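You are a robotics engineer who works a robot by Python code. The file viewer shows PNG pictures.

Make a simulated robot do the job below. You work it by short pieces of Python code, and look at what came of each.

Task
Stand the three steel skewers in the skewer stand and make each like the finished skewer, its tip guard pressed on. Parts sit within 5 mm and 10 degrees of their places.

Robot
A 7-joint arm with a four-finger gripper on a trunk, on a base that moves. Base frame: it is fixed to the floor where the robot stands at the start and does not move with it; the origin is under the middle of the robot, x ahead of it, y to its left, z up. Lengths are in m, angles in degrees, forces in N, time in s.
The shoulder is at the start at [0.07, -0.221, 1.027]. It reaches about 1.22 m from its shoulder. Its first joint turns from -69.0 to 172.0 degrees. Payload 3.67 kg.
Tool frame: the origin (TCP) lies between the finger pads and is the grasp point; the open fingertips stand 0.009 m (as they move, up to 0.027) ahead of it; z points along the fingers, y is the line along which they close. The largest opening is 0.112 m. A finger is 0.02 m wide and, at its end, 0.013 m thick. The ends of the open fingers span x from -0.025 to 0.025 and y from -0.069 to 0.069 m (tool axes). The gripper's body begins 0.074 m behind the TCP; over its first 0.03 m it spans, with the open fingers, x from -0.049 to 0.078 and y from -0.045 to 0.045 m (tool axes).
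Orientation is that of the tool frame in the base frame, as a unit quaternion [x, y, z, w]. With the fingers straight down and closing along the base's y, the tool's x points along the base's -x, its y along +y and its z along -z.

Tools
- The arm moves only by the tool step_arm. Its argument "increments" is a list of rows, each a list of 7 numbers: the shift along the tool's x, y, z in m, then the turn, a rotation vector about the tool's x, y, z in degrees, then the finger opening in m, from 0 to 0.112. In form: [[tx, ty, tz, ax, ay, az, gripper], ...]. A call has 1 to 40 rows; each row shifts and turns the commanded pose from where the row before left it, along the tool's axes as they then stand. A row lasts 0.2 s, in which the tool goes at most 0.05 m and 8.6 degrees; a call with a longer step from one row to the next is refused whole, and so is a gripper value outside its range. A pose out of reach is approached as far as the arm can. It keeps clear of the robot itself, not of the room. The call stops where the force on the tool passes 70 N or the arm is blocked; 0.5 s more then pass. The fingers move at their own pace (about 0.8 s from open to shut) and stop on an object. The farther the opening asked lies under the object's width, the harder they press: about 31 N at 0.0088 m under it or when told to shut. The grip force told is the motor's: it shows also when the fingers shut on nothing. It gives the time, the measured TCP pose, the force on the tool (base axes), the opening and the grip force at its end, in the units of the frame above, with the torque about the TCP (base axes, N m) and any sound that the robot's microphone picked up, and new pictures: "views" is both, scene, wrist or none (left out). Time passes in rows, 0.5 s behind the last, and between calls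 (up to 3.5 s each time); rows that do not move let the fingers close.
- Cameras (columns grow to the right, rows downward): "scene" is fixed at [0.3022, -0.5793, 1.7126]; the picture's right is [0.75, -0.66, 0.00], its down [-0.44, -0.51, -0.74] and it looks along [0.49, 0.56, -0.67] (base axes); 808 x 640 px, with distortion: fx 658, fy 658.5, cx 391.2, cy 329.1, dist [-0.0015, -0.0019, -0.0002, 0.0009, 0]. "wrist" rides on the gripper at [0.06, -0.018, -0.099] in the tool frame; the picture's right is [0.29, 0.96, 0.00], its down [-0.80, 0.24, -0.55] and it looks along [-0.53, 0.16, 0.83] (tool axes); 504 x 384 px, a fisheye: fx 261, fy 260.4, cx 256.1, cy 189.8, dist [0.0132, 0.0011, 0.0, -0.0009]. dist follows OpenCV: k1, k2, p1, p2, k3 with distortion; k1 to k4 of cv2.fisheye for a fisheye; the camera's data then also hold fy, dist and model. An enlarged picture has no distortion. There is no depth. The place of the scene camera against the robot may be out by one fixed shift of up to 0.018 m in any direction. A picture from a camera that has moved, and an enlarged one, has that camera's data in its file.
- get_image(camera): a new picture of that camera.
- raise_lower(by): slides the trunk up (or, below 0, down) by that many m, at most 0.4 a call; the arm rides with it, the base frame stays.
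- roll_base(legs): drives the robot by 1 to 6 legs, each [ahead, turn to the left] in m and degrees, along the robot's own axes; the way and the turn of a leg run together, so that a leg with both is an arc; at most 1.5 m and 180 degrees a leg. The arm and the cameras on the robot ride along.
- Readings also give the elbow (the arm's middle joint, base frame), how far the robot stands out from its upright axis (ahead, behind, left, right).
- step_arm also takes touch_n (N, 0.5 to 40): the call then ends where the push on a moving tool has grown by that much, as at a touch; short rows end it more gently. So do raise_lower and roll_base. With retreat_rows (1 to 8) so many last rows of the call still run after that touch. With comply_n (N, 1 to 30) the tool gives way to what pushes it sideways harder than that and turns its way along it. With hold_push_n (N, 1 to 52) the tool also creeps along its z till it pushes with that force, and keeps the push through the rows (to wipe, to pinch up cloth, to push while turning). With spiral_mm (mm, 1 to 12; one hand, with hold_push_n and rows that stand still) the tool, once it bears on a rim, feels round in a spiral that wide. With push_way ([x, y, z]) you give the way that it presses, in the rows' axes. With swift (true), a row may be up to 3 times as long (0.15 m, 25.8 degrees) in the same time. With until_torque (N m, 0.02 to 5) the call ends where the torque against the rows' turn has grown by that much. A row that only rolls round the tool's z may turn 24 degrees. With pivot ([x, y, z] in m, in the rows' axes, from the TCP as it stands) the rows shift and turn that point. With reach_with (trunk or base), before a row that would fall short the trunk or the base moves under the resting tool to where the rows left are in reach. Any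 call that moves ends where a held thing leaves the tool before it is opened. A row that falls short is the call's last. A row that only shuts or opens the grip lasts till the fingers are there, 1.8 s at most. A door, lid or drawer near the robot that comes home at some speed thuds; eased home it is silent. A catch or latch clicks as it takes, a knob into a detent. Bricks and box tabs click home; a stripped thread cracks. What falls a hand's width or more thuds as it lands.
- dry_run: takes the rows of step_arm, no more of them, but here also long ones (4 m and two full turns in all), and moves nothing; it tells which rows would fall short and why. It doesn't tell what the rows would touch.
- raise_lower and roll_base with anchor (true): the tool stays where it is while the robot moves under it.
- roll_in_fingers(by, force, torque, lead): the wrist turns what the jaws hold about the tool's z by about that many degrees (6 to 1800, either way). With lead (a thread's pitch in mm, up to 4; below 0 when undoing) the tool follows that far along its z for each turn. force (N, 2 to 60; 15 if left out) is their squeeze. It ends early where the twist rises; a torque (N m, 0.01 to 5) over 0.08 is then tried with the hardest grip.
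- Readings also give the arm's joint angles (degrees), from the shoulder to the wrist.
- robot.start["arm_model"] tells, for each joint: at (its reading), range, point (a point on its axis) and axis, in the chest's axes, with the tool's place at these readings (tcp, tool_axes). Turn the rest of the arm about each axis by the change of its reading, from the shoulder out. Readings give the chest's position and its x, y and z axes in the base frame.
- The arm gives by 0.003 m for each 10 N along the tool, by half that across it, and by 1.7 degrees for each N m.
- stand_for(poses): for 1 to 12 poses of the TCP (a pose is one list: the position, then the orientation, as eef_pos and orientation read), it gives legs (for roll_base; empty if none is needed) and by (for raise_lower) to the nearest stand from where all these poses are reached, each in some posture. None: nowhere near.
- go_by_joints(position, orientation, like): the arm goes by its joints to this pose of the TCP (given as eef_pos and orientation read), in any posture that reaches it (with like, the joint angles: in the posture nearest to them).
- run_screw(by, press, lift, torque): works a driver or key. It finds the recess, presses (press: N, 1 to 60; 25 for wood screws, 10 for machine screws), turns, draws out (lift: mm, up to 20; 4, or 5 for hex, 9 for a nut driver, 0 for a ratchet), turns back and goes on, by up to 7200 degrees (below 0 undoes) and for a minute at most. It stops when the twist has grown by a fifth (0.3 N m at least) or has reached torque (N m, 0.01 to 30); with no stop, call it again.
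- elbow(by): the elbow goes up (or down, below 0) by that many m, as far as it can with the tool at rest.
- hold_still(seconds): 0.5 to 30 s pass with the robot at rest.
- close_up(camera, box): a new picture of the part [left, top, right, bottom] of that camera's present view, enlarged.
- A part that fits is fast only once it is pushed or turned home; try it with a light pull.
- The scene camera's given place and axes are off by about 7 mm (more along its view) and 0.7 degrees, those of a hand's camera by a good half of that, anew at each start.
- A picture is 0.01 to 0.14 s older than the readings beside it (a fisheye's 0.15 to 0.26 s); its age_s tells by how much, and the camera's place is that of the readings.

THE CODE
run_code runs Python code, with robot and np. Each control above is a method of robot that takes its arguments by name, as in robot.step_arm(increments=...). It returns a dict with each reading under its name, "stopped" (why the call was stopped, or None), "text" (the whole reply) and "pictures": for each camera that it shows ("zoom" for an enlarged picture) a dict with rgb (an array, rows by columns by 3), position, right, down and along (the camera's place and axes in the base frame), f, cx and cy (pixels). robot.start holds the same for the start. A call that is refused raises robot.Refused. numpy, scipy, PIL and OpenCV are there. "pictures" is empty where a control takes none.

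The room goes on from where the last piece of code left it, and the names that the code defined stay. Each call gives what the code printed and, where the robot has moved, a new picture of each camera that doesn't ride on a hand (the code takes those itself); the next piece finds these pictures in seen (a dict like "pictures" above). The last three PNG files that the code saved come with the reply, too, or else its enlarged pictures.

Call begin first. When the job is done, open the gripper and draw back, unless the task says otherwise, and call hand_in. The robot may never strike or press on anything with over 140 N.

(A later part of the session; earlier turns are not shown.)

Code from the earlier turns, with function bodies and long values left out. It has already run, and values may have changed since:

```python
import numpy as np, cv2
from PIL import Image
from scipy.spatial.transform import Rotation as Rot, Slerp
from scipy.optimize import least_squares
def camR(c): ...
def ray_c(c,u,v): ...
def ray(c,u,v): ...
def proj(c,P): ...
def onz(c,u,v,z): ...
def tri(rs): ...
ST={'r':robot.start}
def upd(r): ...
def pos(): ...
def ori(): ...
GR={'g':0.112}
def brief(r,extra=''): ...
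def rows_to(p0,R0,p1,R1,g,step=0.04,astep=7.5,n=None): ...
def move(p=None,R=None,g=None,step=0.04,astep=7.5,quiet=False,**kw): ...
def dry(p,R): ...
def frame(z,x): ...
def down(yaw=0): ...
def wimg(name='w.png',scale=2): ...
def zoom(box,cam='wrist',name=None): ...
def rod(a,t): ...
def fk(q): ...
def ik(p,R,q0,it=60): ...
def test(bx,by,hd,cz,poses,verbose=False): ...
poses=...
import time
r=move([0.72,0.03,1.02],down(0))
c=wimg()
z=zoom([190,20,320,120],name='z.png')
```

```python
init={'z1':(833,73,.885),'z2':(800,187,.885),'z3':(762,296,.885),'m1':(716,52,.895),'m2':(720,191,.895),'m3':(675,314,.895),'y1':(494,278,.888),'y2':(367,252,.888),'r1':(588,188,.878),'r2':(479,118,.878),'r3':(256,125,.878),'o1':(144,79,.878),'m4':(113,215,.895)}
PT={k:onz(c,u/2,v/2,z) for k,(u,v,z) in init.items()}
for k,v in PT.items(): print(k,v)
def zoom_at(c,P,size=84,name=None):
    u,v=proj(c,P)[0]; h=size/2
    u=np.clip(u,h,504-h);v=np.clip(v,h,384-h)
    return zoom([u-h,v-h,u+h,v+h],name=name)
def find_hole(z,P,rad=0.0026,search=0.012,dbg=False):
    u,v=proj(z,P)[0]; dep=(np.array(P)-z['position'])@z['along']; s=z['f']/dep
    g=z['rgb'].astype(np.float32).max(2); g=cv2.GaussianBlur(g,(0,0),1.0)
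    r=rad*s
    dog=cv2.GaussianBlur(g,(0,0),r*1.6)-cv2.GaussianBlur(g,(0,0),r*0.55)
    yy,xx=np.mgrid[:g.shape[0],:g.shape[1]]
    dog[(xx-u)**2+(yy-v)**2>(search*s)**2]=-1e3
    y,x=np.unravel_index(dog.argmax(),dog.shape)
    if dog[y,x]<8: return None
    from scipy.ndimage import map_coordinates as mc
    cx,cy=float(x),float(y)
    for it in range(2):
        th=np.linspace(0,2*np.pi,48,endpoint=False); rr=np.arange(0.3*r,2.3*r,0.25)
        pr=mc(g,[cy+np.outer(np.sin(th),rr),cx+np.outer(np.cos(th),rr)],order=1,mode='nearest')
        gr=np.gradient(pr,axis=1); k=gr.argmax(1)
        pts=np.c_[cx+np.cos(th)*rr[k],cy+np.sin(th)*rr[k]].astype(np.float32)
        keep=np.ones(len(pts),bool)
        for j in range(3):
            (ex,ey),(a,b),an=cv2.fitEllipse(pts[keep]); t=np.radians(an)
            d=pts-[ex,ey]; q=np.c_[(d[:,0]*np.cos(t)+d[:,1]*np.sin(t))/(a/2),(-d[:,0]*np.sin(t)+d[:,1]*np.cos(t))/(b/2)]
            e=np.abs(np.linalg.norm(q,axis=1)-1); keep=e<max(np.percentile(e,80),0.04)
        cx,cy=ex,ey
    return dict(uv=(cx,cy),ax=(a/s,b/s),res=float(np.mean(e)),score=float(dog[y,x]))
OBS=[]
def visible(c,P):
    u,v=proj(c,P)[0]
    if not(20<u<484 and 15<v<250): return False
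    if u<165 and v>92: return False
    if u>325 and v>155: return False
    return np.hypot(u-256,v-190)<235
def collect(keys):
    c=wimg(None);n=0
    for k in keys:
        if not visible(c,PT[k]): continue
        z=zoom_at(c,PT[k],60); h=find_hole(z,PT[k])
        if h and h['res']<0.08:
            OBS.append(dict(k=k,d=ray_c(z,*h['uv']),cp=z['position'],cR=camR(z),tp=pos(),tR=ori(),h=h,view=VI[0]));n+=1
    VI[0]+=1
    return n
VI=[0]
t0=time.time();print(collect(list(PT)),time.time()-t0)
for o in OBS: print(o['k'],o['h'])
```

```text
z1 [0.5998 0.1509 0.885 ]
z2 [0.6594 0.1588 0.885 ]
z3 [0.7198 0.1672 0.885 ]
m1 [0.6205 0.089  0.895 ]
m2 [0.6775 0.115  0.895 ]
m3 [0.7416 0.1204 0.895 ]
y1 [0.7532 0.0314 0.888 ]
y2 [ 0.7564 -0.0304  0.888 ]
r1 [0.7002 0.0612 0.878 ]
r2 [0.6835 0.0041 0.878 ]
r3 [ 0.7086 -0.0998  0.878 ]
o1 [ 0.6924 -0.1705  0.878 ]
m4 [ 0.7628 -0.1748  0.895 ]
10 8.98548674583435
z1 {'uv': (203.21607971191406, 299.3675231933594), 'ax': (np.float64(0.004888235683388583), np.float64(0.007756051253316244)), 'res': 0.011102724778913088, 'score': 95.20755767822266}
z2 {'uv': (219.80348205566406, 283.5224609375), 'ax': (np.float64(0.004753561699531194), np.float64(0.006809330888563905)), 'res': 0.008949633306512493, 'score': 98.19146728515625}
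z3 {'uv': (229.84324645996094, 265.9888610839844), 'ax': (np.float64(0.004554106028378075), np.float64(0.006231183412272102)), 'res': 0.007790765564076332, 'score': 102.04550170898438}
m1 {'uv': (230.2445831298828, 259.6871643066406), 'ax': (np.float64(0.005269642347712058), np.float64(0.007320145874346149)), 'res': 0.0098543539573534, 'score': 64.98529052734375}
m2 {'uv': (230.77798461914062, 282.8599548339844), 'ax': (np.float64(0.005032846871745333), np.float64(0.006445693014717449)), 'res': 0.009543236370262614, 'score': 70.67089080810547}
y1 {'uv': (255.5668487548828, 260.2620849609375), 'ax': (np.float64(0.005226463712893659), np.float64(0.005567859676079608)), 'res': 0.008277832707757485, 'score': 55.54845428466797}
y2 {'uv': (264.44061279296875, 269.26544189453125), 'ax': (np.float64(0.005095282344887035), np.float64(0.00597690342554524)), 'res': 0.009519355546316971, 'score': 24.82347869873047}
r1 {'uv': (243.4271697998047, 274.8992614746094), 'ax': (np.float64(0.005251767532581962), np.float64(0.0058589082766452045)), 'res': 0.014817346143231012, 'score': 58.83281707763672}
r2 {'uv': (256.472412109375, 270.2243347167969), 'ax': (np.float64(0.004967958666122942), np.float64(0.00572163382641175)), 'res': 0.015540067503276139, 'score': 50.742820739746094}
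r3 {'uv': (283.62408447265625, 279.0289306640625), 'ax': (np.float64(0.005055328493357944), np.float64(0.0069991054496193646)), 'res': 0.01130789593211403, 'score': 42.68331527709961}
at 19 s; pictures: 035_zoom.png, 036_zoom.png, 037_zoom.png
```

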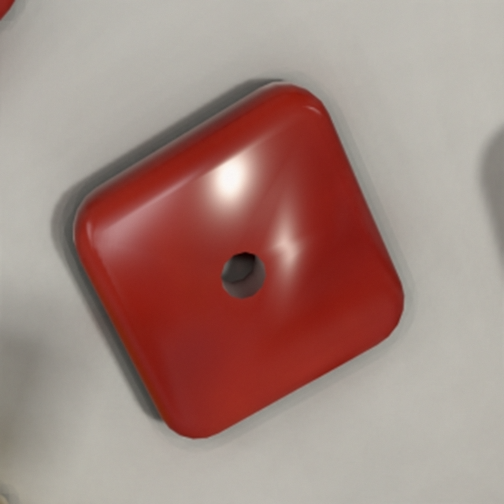

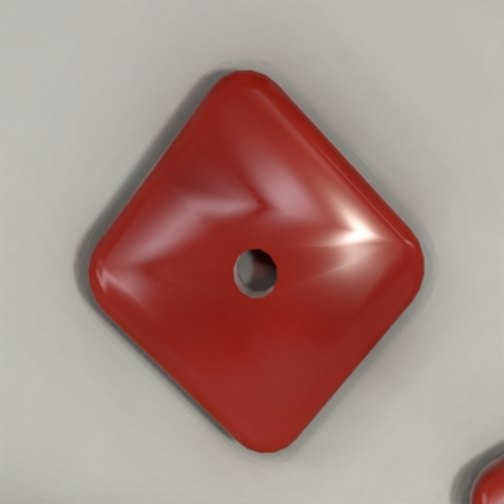

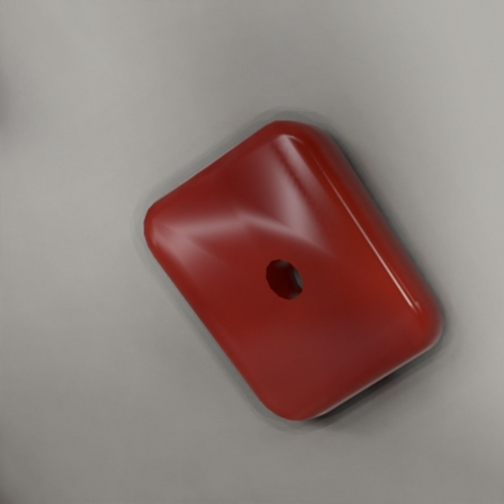

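```python
keys=['z1','z2','z3','m1','m2','m3','y1','y2','r1','r2']
def tiltR(yaw,ty=0,tx=0): return down(yaw)*Rot.from_euler('yx',[ty,tx],degrees=True)
views=[([0.72,0.11,0.97],tiltR(0)),([0.72,0.14,0.98],tiltR(45)),([0.70,0.12,0.98],tiltR(90)),([0.70,0.08,0.98],tiltR(60,-20)),([0.70,0.10,0.97],tiltR(0,-25)),([0.72,0.08,0.97],tiltR(-40,0)),([0.71,0.07,0.98],tiltR(-80,0)),([0.74,0.08,0.98],tiltR(-30,0,15)),([0.74,0.08,0.98],tiltR(10,0,-15))]
for p,R in views:
    t=dry(p,R)
    if 'every row is in reach' not in t: print('skip',p,t);continue
    r=move(p,R);print(r['joint angles'],collect(keys))
```

```text
err 0.6mm 0.47deg t 20.4 pos [0.7199 0.1094 0.97  ] F [0.6, -0.6, 0.2] T [0.01, -0.03, -0.01] gap 0.112 gf 0.0 stop None
[138.8, 46.1, 5.5, 129.7, -88.8, -37.2, 88.4] 6
err 0.7mm 0.18deg t 22.9 pos [0.7203 0.1406 0.9803] F [-0.5, -0.7, -0.1] T [-0.01, 0.03, -0.01] gap 0.112 gf 0.0 stop None
[137.1, 44.9, 10.1, 129.1, -86.5, -39.0, 44.0] 6
err 2.7mm 0.11deg t 24.7 pos [0.7    0.1203 0.9827] F [-0.7, -0.1, 0.2] T [0.01, -0.02, -0.03] gap 0.112 gf 0.0 stop None
[139.4, 47.0, 7.3, 132.2, -90.4, -39.2, 1.2] 6
err 2.5mm 0.17deg t 26.1 pos [0.7006 0.0797 0.9776] F [-0.1, 0.6, 0.1] T [-0.03, 0.02, -0.01] gap 0.112 gf 0.0 stop None
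[157.7, 68.5, -10.1, 137.8, -115.0, -35.3, 33.7] 8
err 1.7mm 0.32deg t 28.3 pos [0.6986 0.0994 0.9707] F [-0.8, 0.0, -0.4] T [-0.02, -0.03, 0.0] gap 0.112 gf 0.0 stop None
[126.4, 68.5, 22.9, 142.6, -136.0, -68.2, 113.3] 7
err 2.1mm 0.33deg t 30.2 pos [0.721  0.0817 0.9708] F [-0.2, -0.5, 0.1] T [0.02, -0.02, 0.03] gap 0.112 gf 0.1 stop None
[127.8, 74.1, 28.8, 130.2, -98.4, -65.1, 122.5] 5
err 3.0mm 0.18deg t 31.9 pos [0.7108 0.0672 0.9792] F [-0.2, -0.6, -0.2] T [-0.01, 0.01, 0.01] gap 0.112 gf 0.1 stop None
[129.2, 78.0, 29.3, 132.1, -99.5, -68.5, 161.7] 7
err 1.5mm 0.37deg t 33.7 pos [0.7397 0.0808 0.9788] F [0.4, -0.3, 0.7] T [-0.03, 0.01, -0.03] gap 0.112 gf 0.0 stop None
[124.0, 63.3, 31.2, 122.9, -86.2, -73.3, 109.8] 7
err 1.9mm 0.57deg t 35.5 pos [0.7409 0.0794 0.9816] F [0.5, -0.2, 0.5] T [0.01, -0.02, 0.02] gap 0.112 gf 0.2 stop None
[131.5, 85.0, 30.0, 127.5, -90.9, -59.7, 58.5] 6
at 35 s; pictures: scene, 120_zoom.png, 121_zoom.png, 122_zoom.png
```

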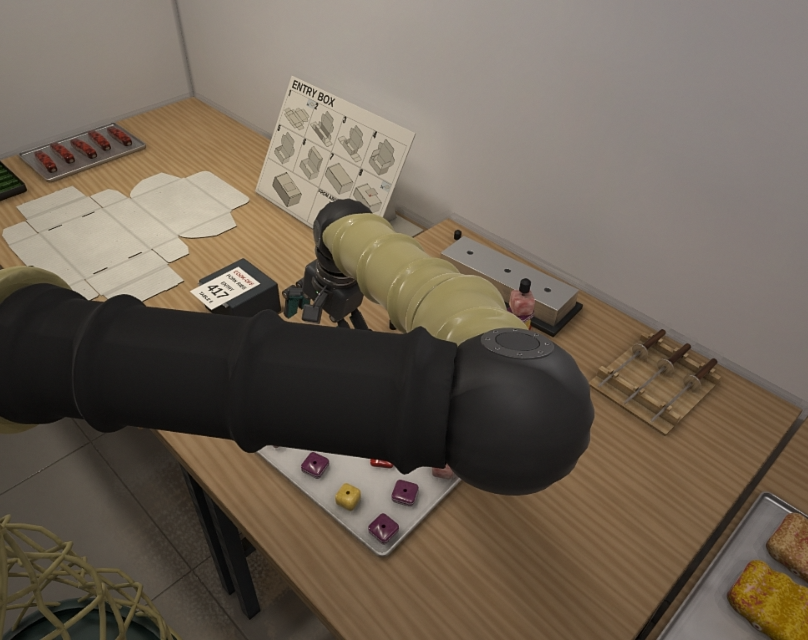

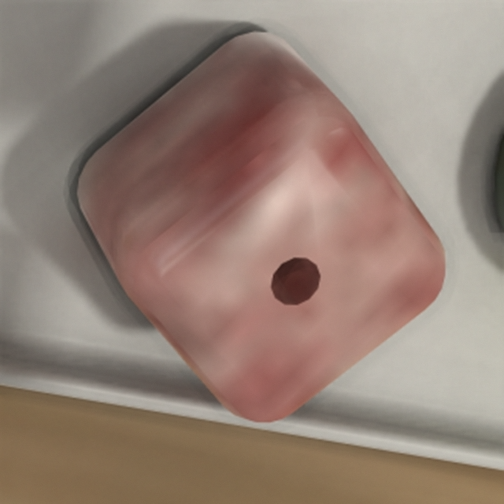

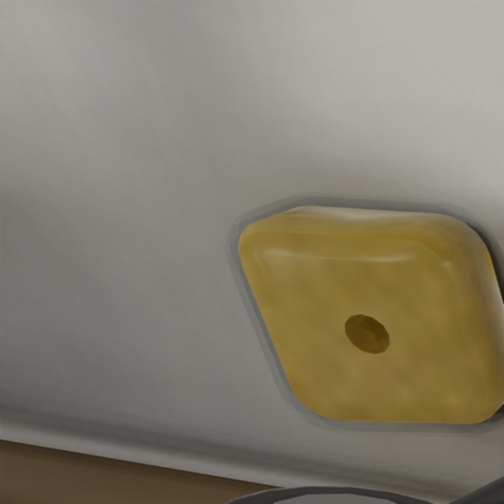

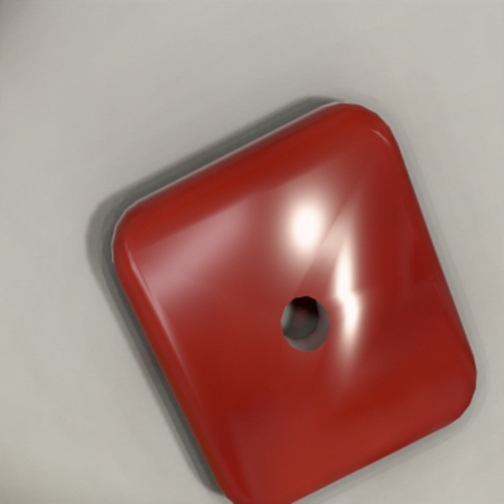

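```python
for o in OBS[::9]:
    print(o['tR'].inv().apply(o['cp']-o['tp']),np.degrees((o['tR'].inv()*Rot.from_matrix(o['cR'])).as_rotvec()))
CP0=np.mean([o['tR'].inv().apply(o['cp']-o['tp']) for o in OBS],0)
CR0=Rot.from_matrix([o['tR'].inv().as_matrix()@o['cR'] for o in OBS]).mean()
def ba(OBS,per_view=False,sp=0.0004,sa=0.002):
    ks=sorted(set(o['k'] for o in OBS)); vs=sorted(set(o['view'] for o in OBS))
    def f(x):
        dp=x[:3];dR=Rot.from_rotvec(x[3:6]).as_matrix();P=x[6:6+3*len(ks)].reshape(-1,3);V=x[6+3*len(ks):].reshape(-1,6);out=[]
        for o in OBS:
            cR=o['cR']@dR; cp=o['cp']+o['cR']@dp
            if per_view:
                v=V[vs.index(o['view'])]; Rv=Rot.from_rotvec(v[3:]).as_matrix(); cR=Rv@cR; cp=o['tp']+v[:3]+Rv@(cp-o['tp'])
            q=(P[ks.index(o['k'])]-cp)@cR
            out.append(np.cross(q,o['d'])/1e-4)
        out=np.concatenate(out)
        if per_view: out=np.r_[out,(V[:,:3]/sp).ravel(),(V[:,3:]/sa).ravel()]
        return out
    x0=np.r_[np.zeros(6),np.concatenate([PT[k] for k in ks]),np.zeros(6*len(vs)*per_view)]
    s=least_squares(f,x0,loss='soft_l1',f_scale=3,x_scale=1e-3)
    r=s.fun[:3*len(OBS)].reshape(-1,3)*0.1
    print('dp mm',s.x[:3]*1e3,'dR deg',np.degrees(s.x[3:6]),'rms mm',np.sqrt((r**2).sum(1).mean()),'max',np.linalg.norm(r,axis=1).max())
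    print('sd',np.sqrt(np.diag(np.linalg.inv(s.jac.T@s.jac))[:6])*[1e3,1e3,1e3,57,57,57])
    if per_view: print(s.x[6+3*len(ks):].reshape(-1,6)*[1e3,1e3,1e3,57.3,57.3,57.3])
    return s.x[:3],s.x[3:6],dict(zip(ks,s.x[6:6+3*len(ks)].reshape(-1,3)))
a=ba(OBS);b=ba(OBS,True)
for k in a[2]: print(k,a[2][k],b[2][k])
```

```text
[ 0.0599 -0.0181 -0.1001] [-28.8329 -21.4942  71.1   ]
[ 0.0599 -0.0181 -0.1001] [-28.8329 -21.4942  71.1   ]
[ 0.0599 -0.0173 -0.1003] [-28.8965 -21.4593  71.0637]
[ 0.0608 -0.0187 -0.0982] [-28.9123 -21.5692  70.9262]
[ 0.058  -0.0195 -0.0996] [-28.9581 -21.3971  71.1288]
[ 0.0597 -0.0189 -0.1   ] [-29.1143 -21.3708  70.9691]
[ 0.0616 -0.0184 -0.1006] [-28.7363 -21.3736  71.1406]
[ 0.0607 -0.0169 -0.0996] [-28.7934 -21.3889  71.0588]
dp mm [  0.9226   0.1054 -12.2652] dR deg [-0.3849 -0.0674 -0.5535] rms mm 1.3943489819466877 max 3.977440901731032
sd [0.237  0.3038 0.2743 0.0692 0.0552 0.0685]
dp mm [ -1.2591   1.8785 -11.7634] dR deg [ 0.1741  0.3301 -0.0378] rms mm 0.12245683367756338 max 0.5933610337231453
sd [0.4262 0.6999 1.1813 0.0927 0.1588 0.1998]
[[ 0.6653 -0.2002 -1.2511  0.1143 -0.034   0.0201]
 [ 0.0932  1.5314 -0.3634 -0.132   0.0236 -0.008 ]
 [ 1.2351 -0.4681  0.1389 -0.0026 -0.0513 -0.1182]
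 [ 0.4741  0.142   0.092   0.0143 -0.0489 -0.2101]
 [-1.3919 -0.3482  0.9256  0.153   0.0294  0.3581]
 [ 0.2807  1.5537 -0.0573  0.0779 -0.0264  0.3459]
 [-0.3016 -0.09    0.7374 -0.1894 -0.0233  0.3515]
 [ 0.0919 -0.164  -0.2394  0.0856 -0.0902  0.7238]
 [-0.5508 -0.4607 -0.2791  0.1027  0.0223 -0.7884]
 [-0.7554 -0.4064  0.1891 -1.2822  0.1518 -1.9388]]
m1 [0.6138 0.0904 0.895 ] [0.6142 0.0903 0.8969]
m2 [0.6733 0.1176 0.8963] [0.6736 0.1179 0.8963]
m3 [0.7397 0.1236 0.897 ] [0.7399 0.1234 0.8966]
r1 [0.6979 0.0623 0.877 ] [0.6977 0.0625 0.8764]
r2 [0.68   0.0012 0.8767] [0.6799 0.0021 0.8765]
r3 [ 0.7159 -0.1264  0.8361] [ 0.6821 -0.0503  0.9983]
y1 [0.7527 0.031  0.8881] [0.752  0.0309 0.8885]
y2 [ 0.7583 -0.0327  0.8893] [ 0.7557 -0.0331  0.8885]
z1 [0.5912 0.1557 0.8823] [0.5915 0.1563 0.8829]
z2 [0.6539 0.1637 0.884 ] [0.6545 0.1652 0.8828]
z3 [0.7167 0.1732 0.8842] [0.7176 0.1739 0.8829]
at 35 s; pictures: none, as the robot has not moved
```

```python
print(ST['r']['eef_pos'],ST['r']['orientation'])
for i in range(4):
    r=upd(robot.hold_still(seconds=0.5)); c=wimg(None)
    print(r['eef_pos'],r['orientation'],r['joint angles'],c['position'],c['along'])
n0=len(OBS);collect(keys)
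for o in OBS:
    if o['view']>=9: print(o['view'],o['k'],o['d'],o['cp'],np.round(o['h']['uv'],1),np.round(o['h']['res'],3))
```

```text
[0.7409, 0.0794, 0.9816] [-0.088, 0.987, 0.134, -0.009]
[0.7408, 0.0793, 0.9814] [-0.086, 0.987, 0.135, -0.009] [131.4, 85.0, 30.0, 127.5, -91.0, -59.7, 58.8] [0.6872 0.0279 1.0735] [ 0.4609  0.4615 -0.758 ]
[0.7408, 0.0794, 0.9814] [-0.086, 0.987, 0.135, -0.009] [131.4, 85.0, 30.0, 127.5, -91.0, -59.7, 58.8] [0.6872 0.0281 1.0735] [ 0.461   0.461  -0.7583]
[0.7409, 0.0795, 0.9814] [-0.086, 0.987, 0.135, -0.009] [131.4, 85.0, 30.0, 127.5, -91.0, -59.7, 58.8] [0.6872 0.0282 1.0735] [ 0.461   0.461  -0.7583]
[0.7409, 0.0795, 0.9814] [-0.086, 0.987, 0.135, -0.009] [131.4, 85.0, 30.0, 127.5, -91.0, -59.7, 58.8] [0.6872 0.0282 1.0736] [ 0.461   0.461  -0.7583]
9 z2 [ 0.3516 -0.4488  0.8216] [0.6882 0.0265 1.0728] [248.  290.2] 0.01
9 z3 [ 0.2693 -0.2366  0.9335] [0.6882 0.0265 1.0728] [277.2 277.5] 0.006
9 m2 [ 0.1932 -0.4678  0.8625] [0.6882 0.0265 1.0728] [262.  301.6] 0.009
9 m3 [ 0.081  -0.2056  0.9753] [0.6882 0.0265 1.0728] [295.2 280.9] 0.008
9 y2 [-0.5894 -0.3272  0.7386] [0.6882 0.0265 1.0728] [366.8 333.8] 0.012
9 r1 [-0.1072 -0.4858  0.8675] [0.6882 0.0265 1.0728] [305.7 323.3] 0.032
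10 z2 [ 0.342  -0.4468  0.8267] [0.6872 0.0282 1.0736] [240.9 304.2] 0.008
10 z3 [ 0.2531 -0.238   0.9377] [0.6872 0.0282 1.0736] [258.1 276.2] 0.009
10 m2 [ 0.1871 -0.4685  0.8635] [0.6872 0.0282 1.0736] [264.4 300.3] 0.01
10 m3 [ 0.0668 -0.21    0.9754] [0.6872 0.0282 1.0736] [282.5 272. ] 0.006
10 y2 [-0.6003 -0.3422  0.7229] [0.6872 0.0282 1.0736] [339.4 297.8] 0.01
10 r1 [-0.1129 -0.4932  0.8626] [0.6872 0.0282 1.0736] [307.8 306.1] 0.02
at 38 s; pictures: scene, 136_zoom.png, 137_zoom.png, 138_zoom.png
```

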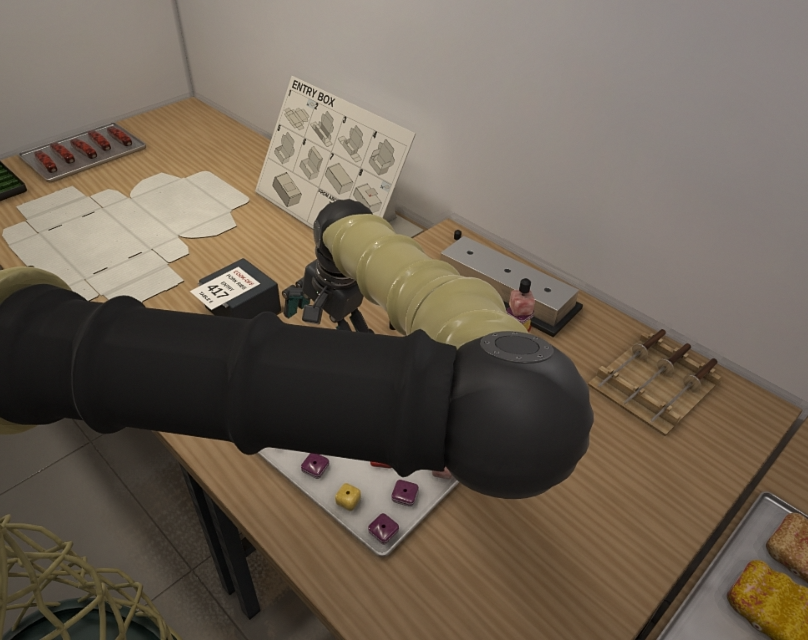

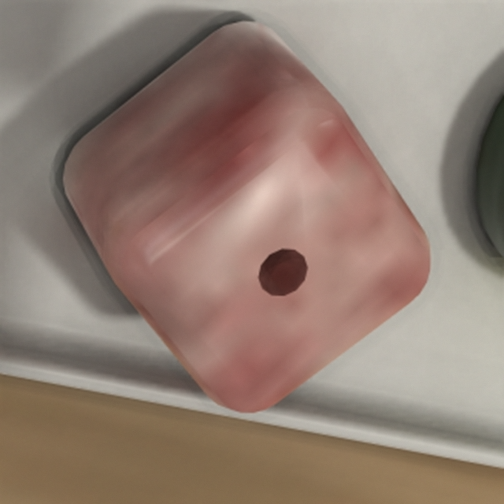

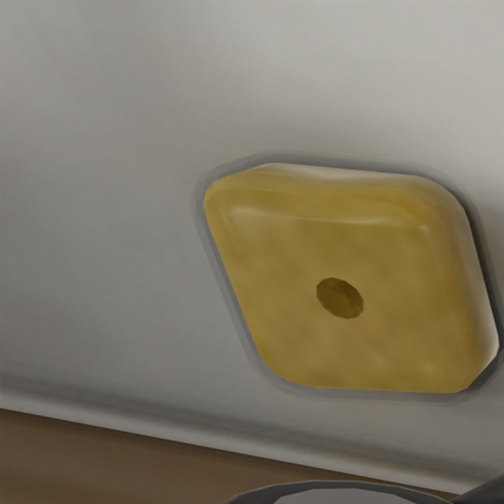

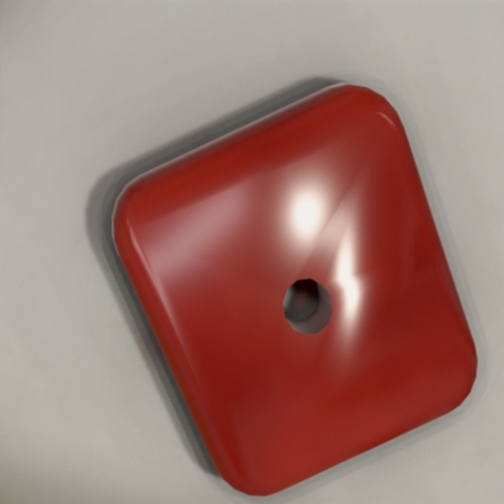

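```python
def settle(s=1.0): return upd(robot.hold_still(seconds=s))
for k in b[2]:
    if k!='r3': PT[k]=b[2][k]
OBS=[o for o in OBS if o['view']==10]
r=move([0.74,0.08,0.98],tiltR(0))
r=upd(robot.elbow(by=0.15));print(r['joint angles'],r['elbow'])
views=[([0.74,0.08,0.98],tiltR(-30,0,15)),([0.72,0.07,0.97],tiltR(-70,0)),([0.73,0.08,0.96],tiltR(-30,0)),([0.72,0.11,0.96],tiltR(0)),([0.73,0.03,1.04],tiltR(0)),([0.72,0.14,0.96],tiltR(45)),([0.70,0.12,0.96],tiltR(95)),([0.72,0.09,0.97],tiltR(60,-20)),([0.74,0.10,0.97],tiltR(0,-20)),([0.76,0.10,0.97],tiltR(0,15))]
for p,R in views:
    t=dry(p,R)
    if 'every row is in reach' not in t: print('skip',p,t);continue
    r=move(p,R,quiet=True);r=settle(1.5);brief(r);print(r['joint angles'],r['elbow'],collect(keys))
a=ba(OBS);b=ba(OBS,True)
for k in a[2]: print(k,a[2][k],b[2][k])
for o in OBS[::7]:
    print(o['tR'].inv().apply(o['cp']-o['tp']),np.degrees((o['tR'].inv()*Rot.from_matrix(o['cR'])).as_rotvec()))
```

```text
err 1.0mm 0.23deg t 38.6 pos [0.7392 0.0806 0.9801] F [-0.1, -0.2, 0.9] T [-0.01, 0.02, -0.02] gap 0.112 gf 0.1 stop None
[142.7, 54.6, 5.5, 128.3, -87.9, -44.9, 81.1] [0.6519, -0.246, 1.5405]
 t 43.1 pos [0.7386 0.0796 0.9789] F [-0.4, 0.7, 1.0] T [0.0, 0.06, 0.0] gap 0.112 gf 0.1 stop None
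[136.4, 45.2, 9.1, 123.2, -74.4, -53.1, 105.9] [0.6813, -0.1652, 1.5648] 7
 t 46.2 pos [0.72   0.0694 0.9701] F [0.2, 0.6, -0.4] T [0.01, 0.01, 0.02] gap 0.112 gf 0.1 stop None
[144.1, 48.3, -1.2, 130.6, -87.9, -36.1, 152.8] [0.6518, -0.2083, 1.5773] 7
 t 49.3 pos [0.73   0.0816 0.9603] F [1.2, -1.0, -0.6] T [0.0, 0.0, 0.01] gap 0.112 gf 0.1 stop None
[140.9, 48.3, 1.8, 128.8, -88.3, -36.9, 113.8] [0.6616, -0.199, 1.5685] 6
 t 52.0 pos [0.7217 0.1092 0.961 ] F [0.5, 0.7, -0.8] T [0.0, 0.02, -0.03] gap 0.112 gf 0.1 stop None
[137.2, 45.8, 5.7, 129.1, -89.7, -36.5, 88.9] [0.678, -0.1723, 1.5682] 6
 t 54.5 pos [0.7288 0.0292 1.0399] F [-0.3, -0.7, -1.0] T [-0.01, 0.01, 0.01] gap 0.112 gf 0.0 stop None
[159.3, 52.3, -9.1, 131.7, -80.1, -43.1, 71.4] [0.5881, -0.2763, 1.6063] 9
 t 57.9 pos [0.7206 0.1412 0.96  ] F [-0.5, -0.3, -0.5] T [0.02, -0.02, 0.03] gap 0.112 gf 0.0 stop None
[133.9, 45.2, 10.9, 128.4, -89.9, -38.1, 46.4] [0.694, -0.1563, 1.5565] 6
 t 61.1 pos [0.6996 0.1183 0.9592] F [0.1, 0.2, 0.0] T [0.0, 0.01, -0.03] gap 0.112 gf 0.0 stop None
[136.3, 45.6, 7.1, 131.6, -93.5, -37.0, -0.6] [0.6802, -0.1661, 1.5624] 5
 t 64.2 pos [0.7193 0.0907 0.97  ] F [-1.1, -0.4, 0.4] T [0.01, 0.02, 0.01] gap 0.112 gf 0.1 stop None
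[150.8, 68.1, -3.6, 134.9, -114.3, -34.7, 33.1] [0.6036, -0.3424, 1.4783] 7
 t 67.8 pos [0.7417 0.0996 0.9708] F [-0.9, -1.1, -0.4] T [0.03, -0.01, -0.01] gap 0.112 gf 0.1 stop None
[129.6, 66.6, 21.7, 135.8, -125.0, -61.5, 105.2] [0.6549, -0.3029, 1.4408] 3
 t 70.7 pos [0.7595 0.1008 0.9704] F [-0.1, -0.2, -0.1] T [0.04, -0.03, 0.0] gap 0.112 gf 0.1 stop None
[126.3, 63.2, 26.6, 117.1, -72.7, -61.6, 66.1] [0.6701, -0.2764, 1.4484] 6
dp mm [ -0.7579   1.3083 -11.986 ] dR deg [ 0.1467  0.1263 -0.0737] rms mm 0.7819035003398294 max 2.31020902765986
sd [0.1364 0.1838 0.1874 0.0437 0.0371 0.0496]
dp mm [ -0.9237   1.4178 -12.4027] dR deg [0.1543 0.1144 0.1612] rms mm 0.06891887954326108 max 0.3690362691717804
sd [0.3892 0.6213 0.8815 0.0886 0.14   0.1961]
[[ 0.4943 -0.934  -0.6612 -0.0405 -0.097  -0.0144]
 [-0.3847  0.1602  0.5306 -0.0635  0.0524 -0.0086]
 [ 0.4573 -1.6299  0.379  -0.0229 -0.055   0.0517]
 [-0.2062  0.6033  0.4936  0.0322  0.0332 -0.0428]
 [ 0.2453  0.126  -0.274  -0.0084 -0.0091 -0.0277]
 [-0.24   -0.213   0.0247  0.0301  0.0494 -0.0465]
 [-0.1962  0.3885  0.3275 -0.0034  0.0283 -0.0283]
 [ 0.4872 -0.7601  0.4844 -0.042  -0.009   0.0057]
 [ 0.2834  0.929  -0.6498  0.0364 -0.0366  0.0485]
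 [-0.4063  0.1225  0.2203  0.013   0.052   0.0264]
 [-0.5089  0.5582 -1.3337  0.0269 -0.0401  0.0048]]
m1 [0.6122 0.0911 0.8924] [0.6137 0.0903 0.8952]
m2 [0.6736 0.1174 0.8952] [0.6734 0.1178 0.8948]
m3 [0.7401 0.1232 0.8949] [0.7401 0.1232 0.8952]
r1 [0.6977 0.0618 0.8745] [0.6974 0.062  0.8752]
r2 [0.68   0.001  0.8747] [0.6794 0.0014 0.8753]
y1 [0.7527 0.03   0.8863] [0.752  0.0301 0.887 ]
y2 [ 0.7561 -0.0338  0.887 ] [ 0.7555 -0.0344  0.8871]
z1 [0.5911 0.156  0.8807] [0.5908 0.1571 0.8808]
z2 [0.6542 0.1651 0.8808] [0.6544 0.1655 0.8809]
z3 [0.7177 0.1733 0.8816] [0.7179 0.174  0.8812]
[ 0.0612 -0.015  -0.1002] [-28.6824 -21.5076  71.0195]
[ 0.0595 -0.0178 -0.1001] [-28.8938 -21.327   71.1132]
[ 0.0628 -0.0167 -0.1002] [-28.9363 -21.5206  70.8946]
[ 0.059  -0.018  -0.1002] [-28.8732 -21.3155  71.1503]
[ 0.0614 -0.0177 -0.0995] [-28.9376 -21.5857  71.0293]
[ 0.0596 -0.0178 -0.0994] [-28.9971 -21.3873  70.9949]
[ 0.0606 -0.0177 -0.0991] [-28.8457 -21.4994  70.9034]
[ 0.0579 -0.0184 -0.0993] [-28.9648 -21.3362  71.0755]
[ 0.0595 -0.0188 -0.1007] [-28.7313 -21.4792  71.1518]
[ 0.0602 -0.0178 -0.1007] [-28.8433 -21.5373  71.0842]
at 71 s; pictures: scene, 244_zoom.png, 245_zoom.png, 246_zoom.png
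```

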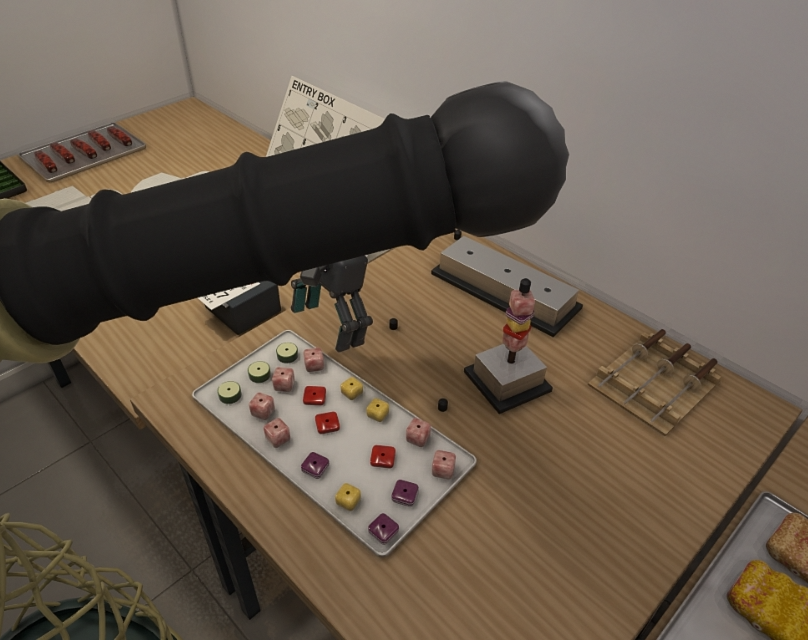

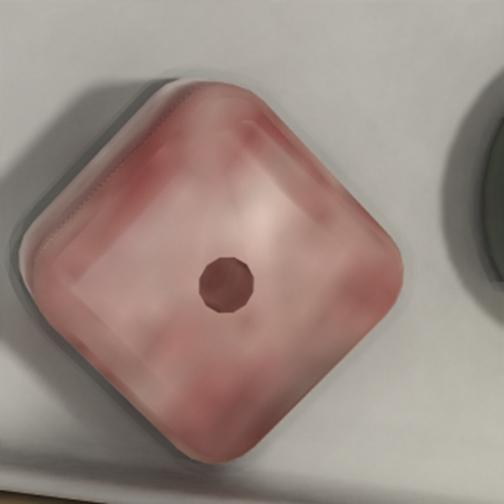

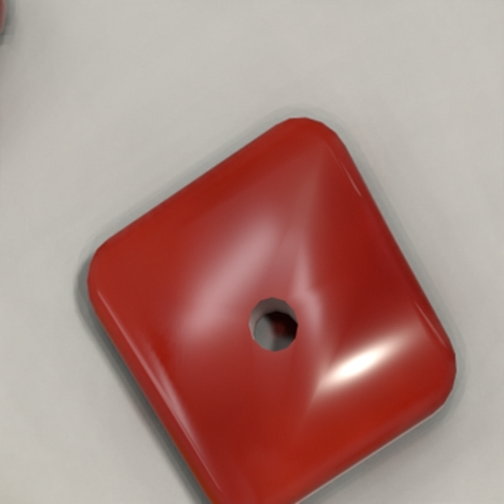

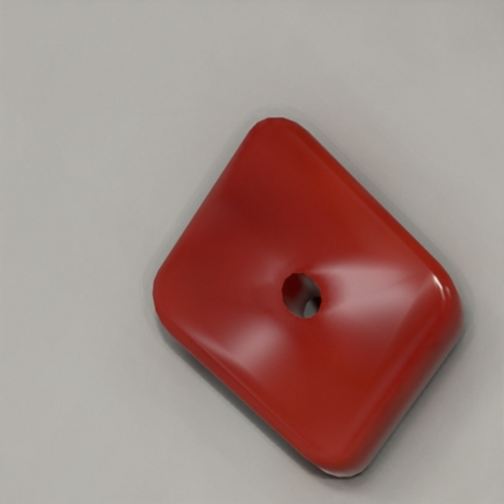

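```python
vo={o['view']:o for o in OBS}.values()
CP0=np.mean([o['tR'].inv().apply(o['cp']-o['tp']) for o in vo],0)
CR0=Rot.from_matrix([o['tR'].inv().as_matrix()@o['cR'] for o in vo]).mean()
print(CP0,CR0.as_matrix().T)
def variant(w):
    out=[]
    for o in OBS:
        o2=dict(o); p2=o['tp']+o['tR'].apply(CP0); R2=o['tR']*CR0
        o2['cp']=(1-w)*o['cp']+w*p2; o2['cR']=Rot.from_matrix([o['cR'],R2.as_matrix()]).mean(weights=[1-w+1e-9,w+1e-9]).as_matrix(); out.append(o2)
    return out
for w in [0,0.3,0.5,1]:
    print(w);a=ba(variant(w))
# commanded pose test
CMD={'p':pos(),'R':ori()}
def go(p=None,R=None,g=None,step=0.04,astep=7.5,quiet=False,wait=0,**kw):
    if g is not None: GR['g']=g
    p=CMD['p'].copy() if p is None else np.array(p,float); R=CMD['R'] if R is None else R
    rows=rows_to(CMD['p'],CMD['R'],p,R,GR['g'],step,astep)+[[0,0,0,0,0,0,float(GR['g'])]]*wait
    for i in range(0,len(rows),40):
        r=upd(robot.step_arm(increments=rows[i:i+40],**kw))
        if r['stopped']: break
    e=(pos()-p)*1e3; ea=np.degrees((ori()*R.inv()).as_rotvec())
    if r['stopped']: CMD['p']=pos();CMD['R']=ori()
    else: CMD['p']=p;CMD['R']=R
    if not quiet or r['stopped']: brief(r,'e %s %s'%(e.round(1),ea.round(1)))
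    return r
for p in [[0.76,0.1,1.05],[0.85,0.1,1.1],[0.9,0.0,1.15],[0.95,0.0,1.15],[0.95,0.05,1.15],[0.9,0.0,1.15],[0.95,0.0,1.15],[0.95,0.05,1.15]]:
    go(p,down(0),wait=4)
```

```text
[ 0.0601 -0.0174 -0.0998] [[ 0.2878  0.9577  0.    ]
 [-0.7975  0.2397 -0.5537]
 [-0.5303  0.1593  0.8327]]
0
dp mm [ -0.7352   1.2704 -11.9776] dR deg [ 0.1398  0.1257 -0.0838] rms mm 0.7806009688164327 max 2.314958029830722
sd [0.1364 0.1841 0.1873 0.0437 0.0371 0.0497]
0.3
dp mm [ -1.026    1.0466 -11.6161] dR deg [0.2043 0.0955 0.1808] rms mm 0.5846053695094325 max 1.7901493118515595
sd [0.1297 0.1775 0.1736 0.0422 0.0363 0.0475]
0.5
dp mm [ -1.1234   1.0534 -11.5807] dR deg [0.2458 0.0442 0.337 ] rms mm 0.5247388586587255 max 1.4196119414579844
sd [0.1318 0.1788 0.1762 0.0433 0.0358 0.0496]
1
dp mm [ -1.6032   0.4824 -10.4095] dR deg [0.381  0.005  0.8341] rms mm 0.6984807762009982 max 1.5991610241910057
sd [0.1399 0.2059 0.196  0.0509 0.0367 0.0577]
e [ 0.6 -0.8 -0.3] [ 0.1  0.  -0.1] t 72.1 pos [0.7606 0.0992 1.0497] F [0.5, 0.4, 0.9] T [-0.01, 0.0, 0.0] gap 0.112 gf 0.1 stop None
e [-0.6 -0.6 -2.1] [ 0.1  0.  -0.1] t 73.6 pos [0.8494 0.0994 1.0979] F [0.4, -0.5, 0.0] T [-0.01, 0.0, -0.01] gap 0.112 gf 0.0 stop None
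e [ 0.1 -1.3 -0.6] [-0.1  0.  -0.2] t 75.7 pos [ 0.9001 -0.0013  1.1494] F [-0.2, -0.1, -0.9] T [0.0, -0.02, 0.0] gap 0.112 gf 0.1 stop None
e [-0.6 -0.1 -0.8] [-0.1  0.  -0.2] t 76.9 pos [ 0.9494 -0.0001  1.1492] F [0.3, -0.2, -0.7] T [0.0, 0.03, -0.03] gap 0.112 gf 0.1 stop None
e [-0.5 -0.8 -0.6] [-0.1  0.  -0.2] t 78.5 pos [0.9495 0.0492 1.1494] F [-0.2, 0.1, -0.2] T [0.0, -0.03, 0.02] gap 0.112 gf 0.1 stop None
e [-3.   2.4  2.3] [-0.2  0.  -0.2] t 81.0 pos [0.897  0.0024 1.1523] F [0.1, -1.0, 0.0] T [-0.01, -0.01, 0.0] gap 0.112 gf 0.0 stop None
e [-0.1 -0.6 -1.2] [-0.1  0.  -0.2] t 83.2 pos [ 0.9499 -0.0006  1.1488] F [-0.5, -0.7, 0.1] T [-0.01, 0.0, 0.02] gap 0.112 gf 0.2 stop None
e [-0.7 -0.6 -0.3] [-0.1  0.  -0.2] t 84.8 pos [0.9493 0.0494 1.1497] F [-0.3, -0.2, 0.0] T [-0.01, 0.0, 0.01] gap 0.112 gf 0.1 stop None
at 85 s; pictures: scene
```

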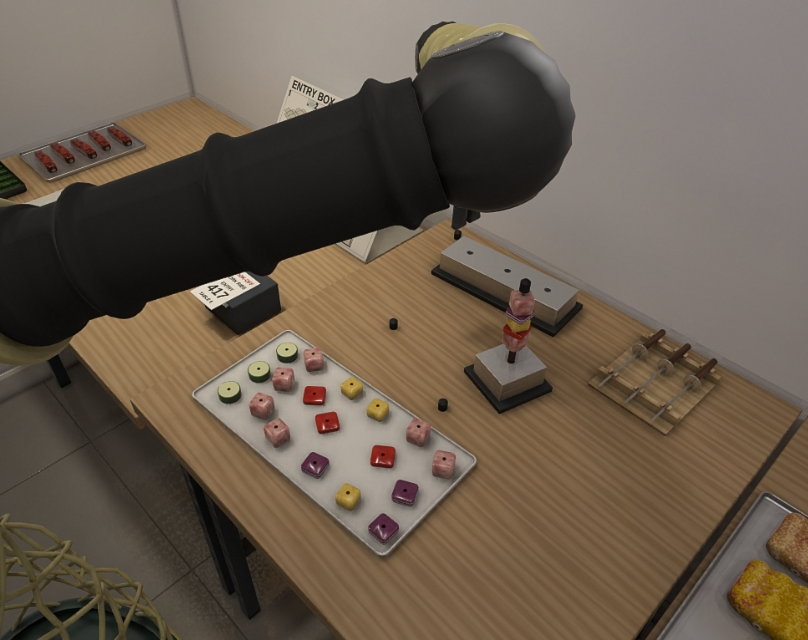

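```python
DP=np.array([-1.0,1.15,-11.8])*1e-3; DR=Rot.from_rotvec(np.radians([0.2,0.08,0.22]))
CPT=CP0+CR0.apply(DP); CRT=CR0*DR
print('camera in tool',CPT)
def fix(c,w=0.4):
    p2=c['tp']+c['tR'].apply(CP0); R2=c['tR']*CR0
    p=(1-w)*c['position']+w*p2; R=Rot.from_matrix([camR(c),R2.as_matrix()]).mean(weights=[1-w,w])
    c['rawp']=c['position'];c['rawR']=camR(c)
    p=p+R.apply(DP);M=(R*DR).as_matrix()
    c.update(position=p,right=M[:,0],down=M[:,1],along=M[:,2],cmdp=CMD['p'].copy(),cmdR=CMD['R']); return c
_wimg,_zoom=wimg,zoom
def wimg(name='w.png',scale=2): return fix(_wimg(name,scale))
def zoom(box,cam='wrist',name=None):
    c=_zoom(box,cam,name)
    return fix(c) if cam=='wrist' else c
def save2(c,name,s=2): Image.fromarray(c['rgb']).resize((c['rgb'].shape[1]*s,c['rgb'].shape[0]*s),Image.LANCZOS).save(name)
def dryc(p,R):
    rows=rows_to(CMD['p'],CMD['R'],np.array(p,float),R,GR['g'],0.05,8)
    if len(rows)>40: rows=rows_to(CMD['p'],CMD['R'],np.array(p,float),R,GR['g'],n=40)
    return robot.dry_run(increments=rows)['text']
R=tiltR(0,-45);print(R.as_matrix())
p=[0.89,-0.10,0.99]
print(dryc(p,R))
go([0.87,-0.05,1.12],R);r=go(p,R,wait=5);print(r['joint angles'],r['elbow'])
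c=wimg()
zA=zoom_at(c,[0.99,-0.109,0.97],200);save2(zA,'z.png')
```

```text
camera in tool [ 0.0652 -0.02   -0.1103]
[[-0.7071  0.      0.7071]
 [ 0.      1.      0.    ]
 [-0.7071  0.     -0.7071]]
every row is in reach
e [ 0.   0.6 -0.6] [ 0. -0.  0.] t 86.6 pos [ 0.87   -0.0494  1.1194] F [-0.7, 0.3, 0.2] T [0.01, -0.04, -0.02] gap 0.112 gf 0.0 stop None
e [-1.3 -1.3  0.7] [-0.3  0.1 -0.2] t 88.4 pos [ 0.8887 -0.1013  0.9907] F [-0.1, -0.1, -0.2] T [0.02, -0.01, 0.01] gap 0.112 gf 0.0 stop None
[141.5, 114.8, 28.6, 125.8, -150.5, -65.4, 59.7] [0.406, -0.4548, 1.151]
at 88 s; pictures: scene, w.png, z.png
```

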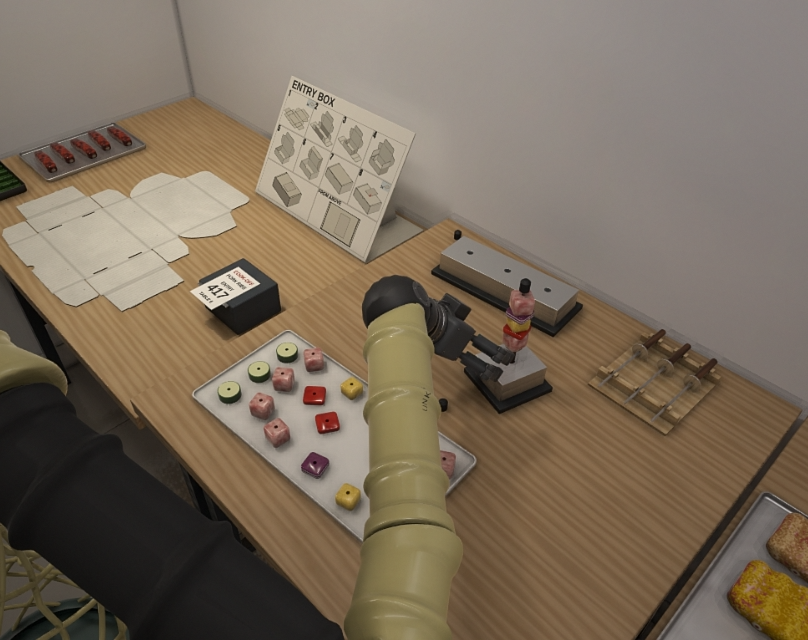

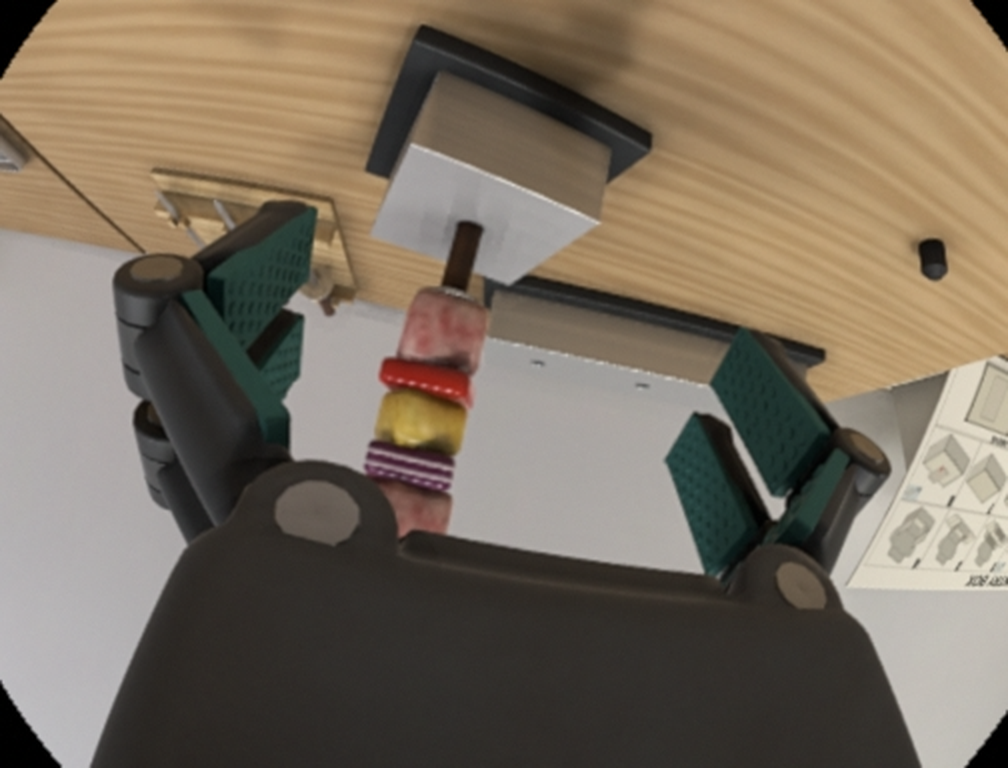

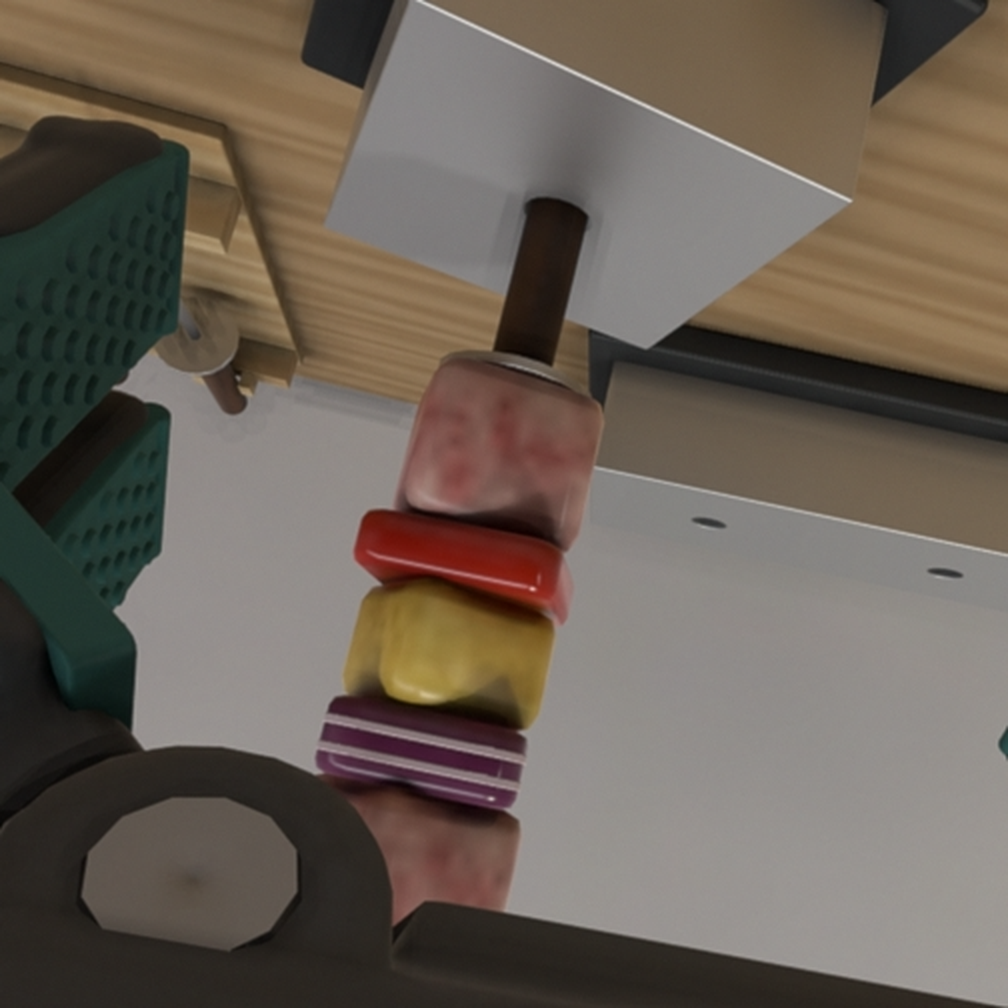

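```python
def ortho(c,O,ex,ey,w,h,res=0.0002):
    # resample picture c on the plane O + a*ex + b*ey (a right, b up), centred on O
    nw,nh=int(w/res),int(h/res)
    a=(np.arange(nw)-nw/2)*res;b=-(np.arange(nh)-nh/2)*res
    P=np.array(O)+a[None,:,None]*np.array(ex)+b[:,None,None]*np.array(ey)
    uv=proj(c,P.reshape(-1,3)).reshape(nh,nw,2).astype(np.float32)
    return cv2.remap(c['rgb'],uv[...,0],uv[...,1],cv2.INTER_CUBIC)
go([0.89,-0.115,1.045],tiltR(0,-45),wait=5)
c=wimg(None); zB=zoom_at(c,[0.99,-0.109,0.98],170);save2(zB,'zB.png')
go([0.93,-0.02,1.07],tiltR(-50,-25),wait=5);print(ST['r']['joint angles'],ST['r']['elbow'])
c=wimg(); zC=zoom_at(c,[0.99,-0.109,0.98],170);save2(zC,'zC.png')
```

```text
e [-2.3 -0.7  0.1] [-0.3  0.1 -0.2] t 89.9 pos [ 0.8877 -0.1157  1.0451] F [0.6, 0.4, -0.6] T [0.01, -0.02, -0.02] gap 0.112 gf 0.1 stop None
e [-0.5  1.8 -0.1] [-0.2 -0.  -0.1] t 92.6 pos [ 0.9295 -0.0182  1.0699] F [0.7, 0.4, 0.1] T [0.01, 0.02, 0.01] gap 0.112 gf 0.0 stop None
[137.7, 69.0, 25.2, 112.5, -105.8, -78.3, 119.9] [0.633, -0.3256, 1.4546]
at 93 s; pictures: scene, zB.png, w.png, zC.png
```

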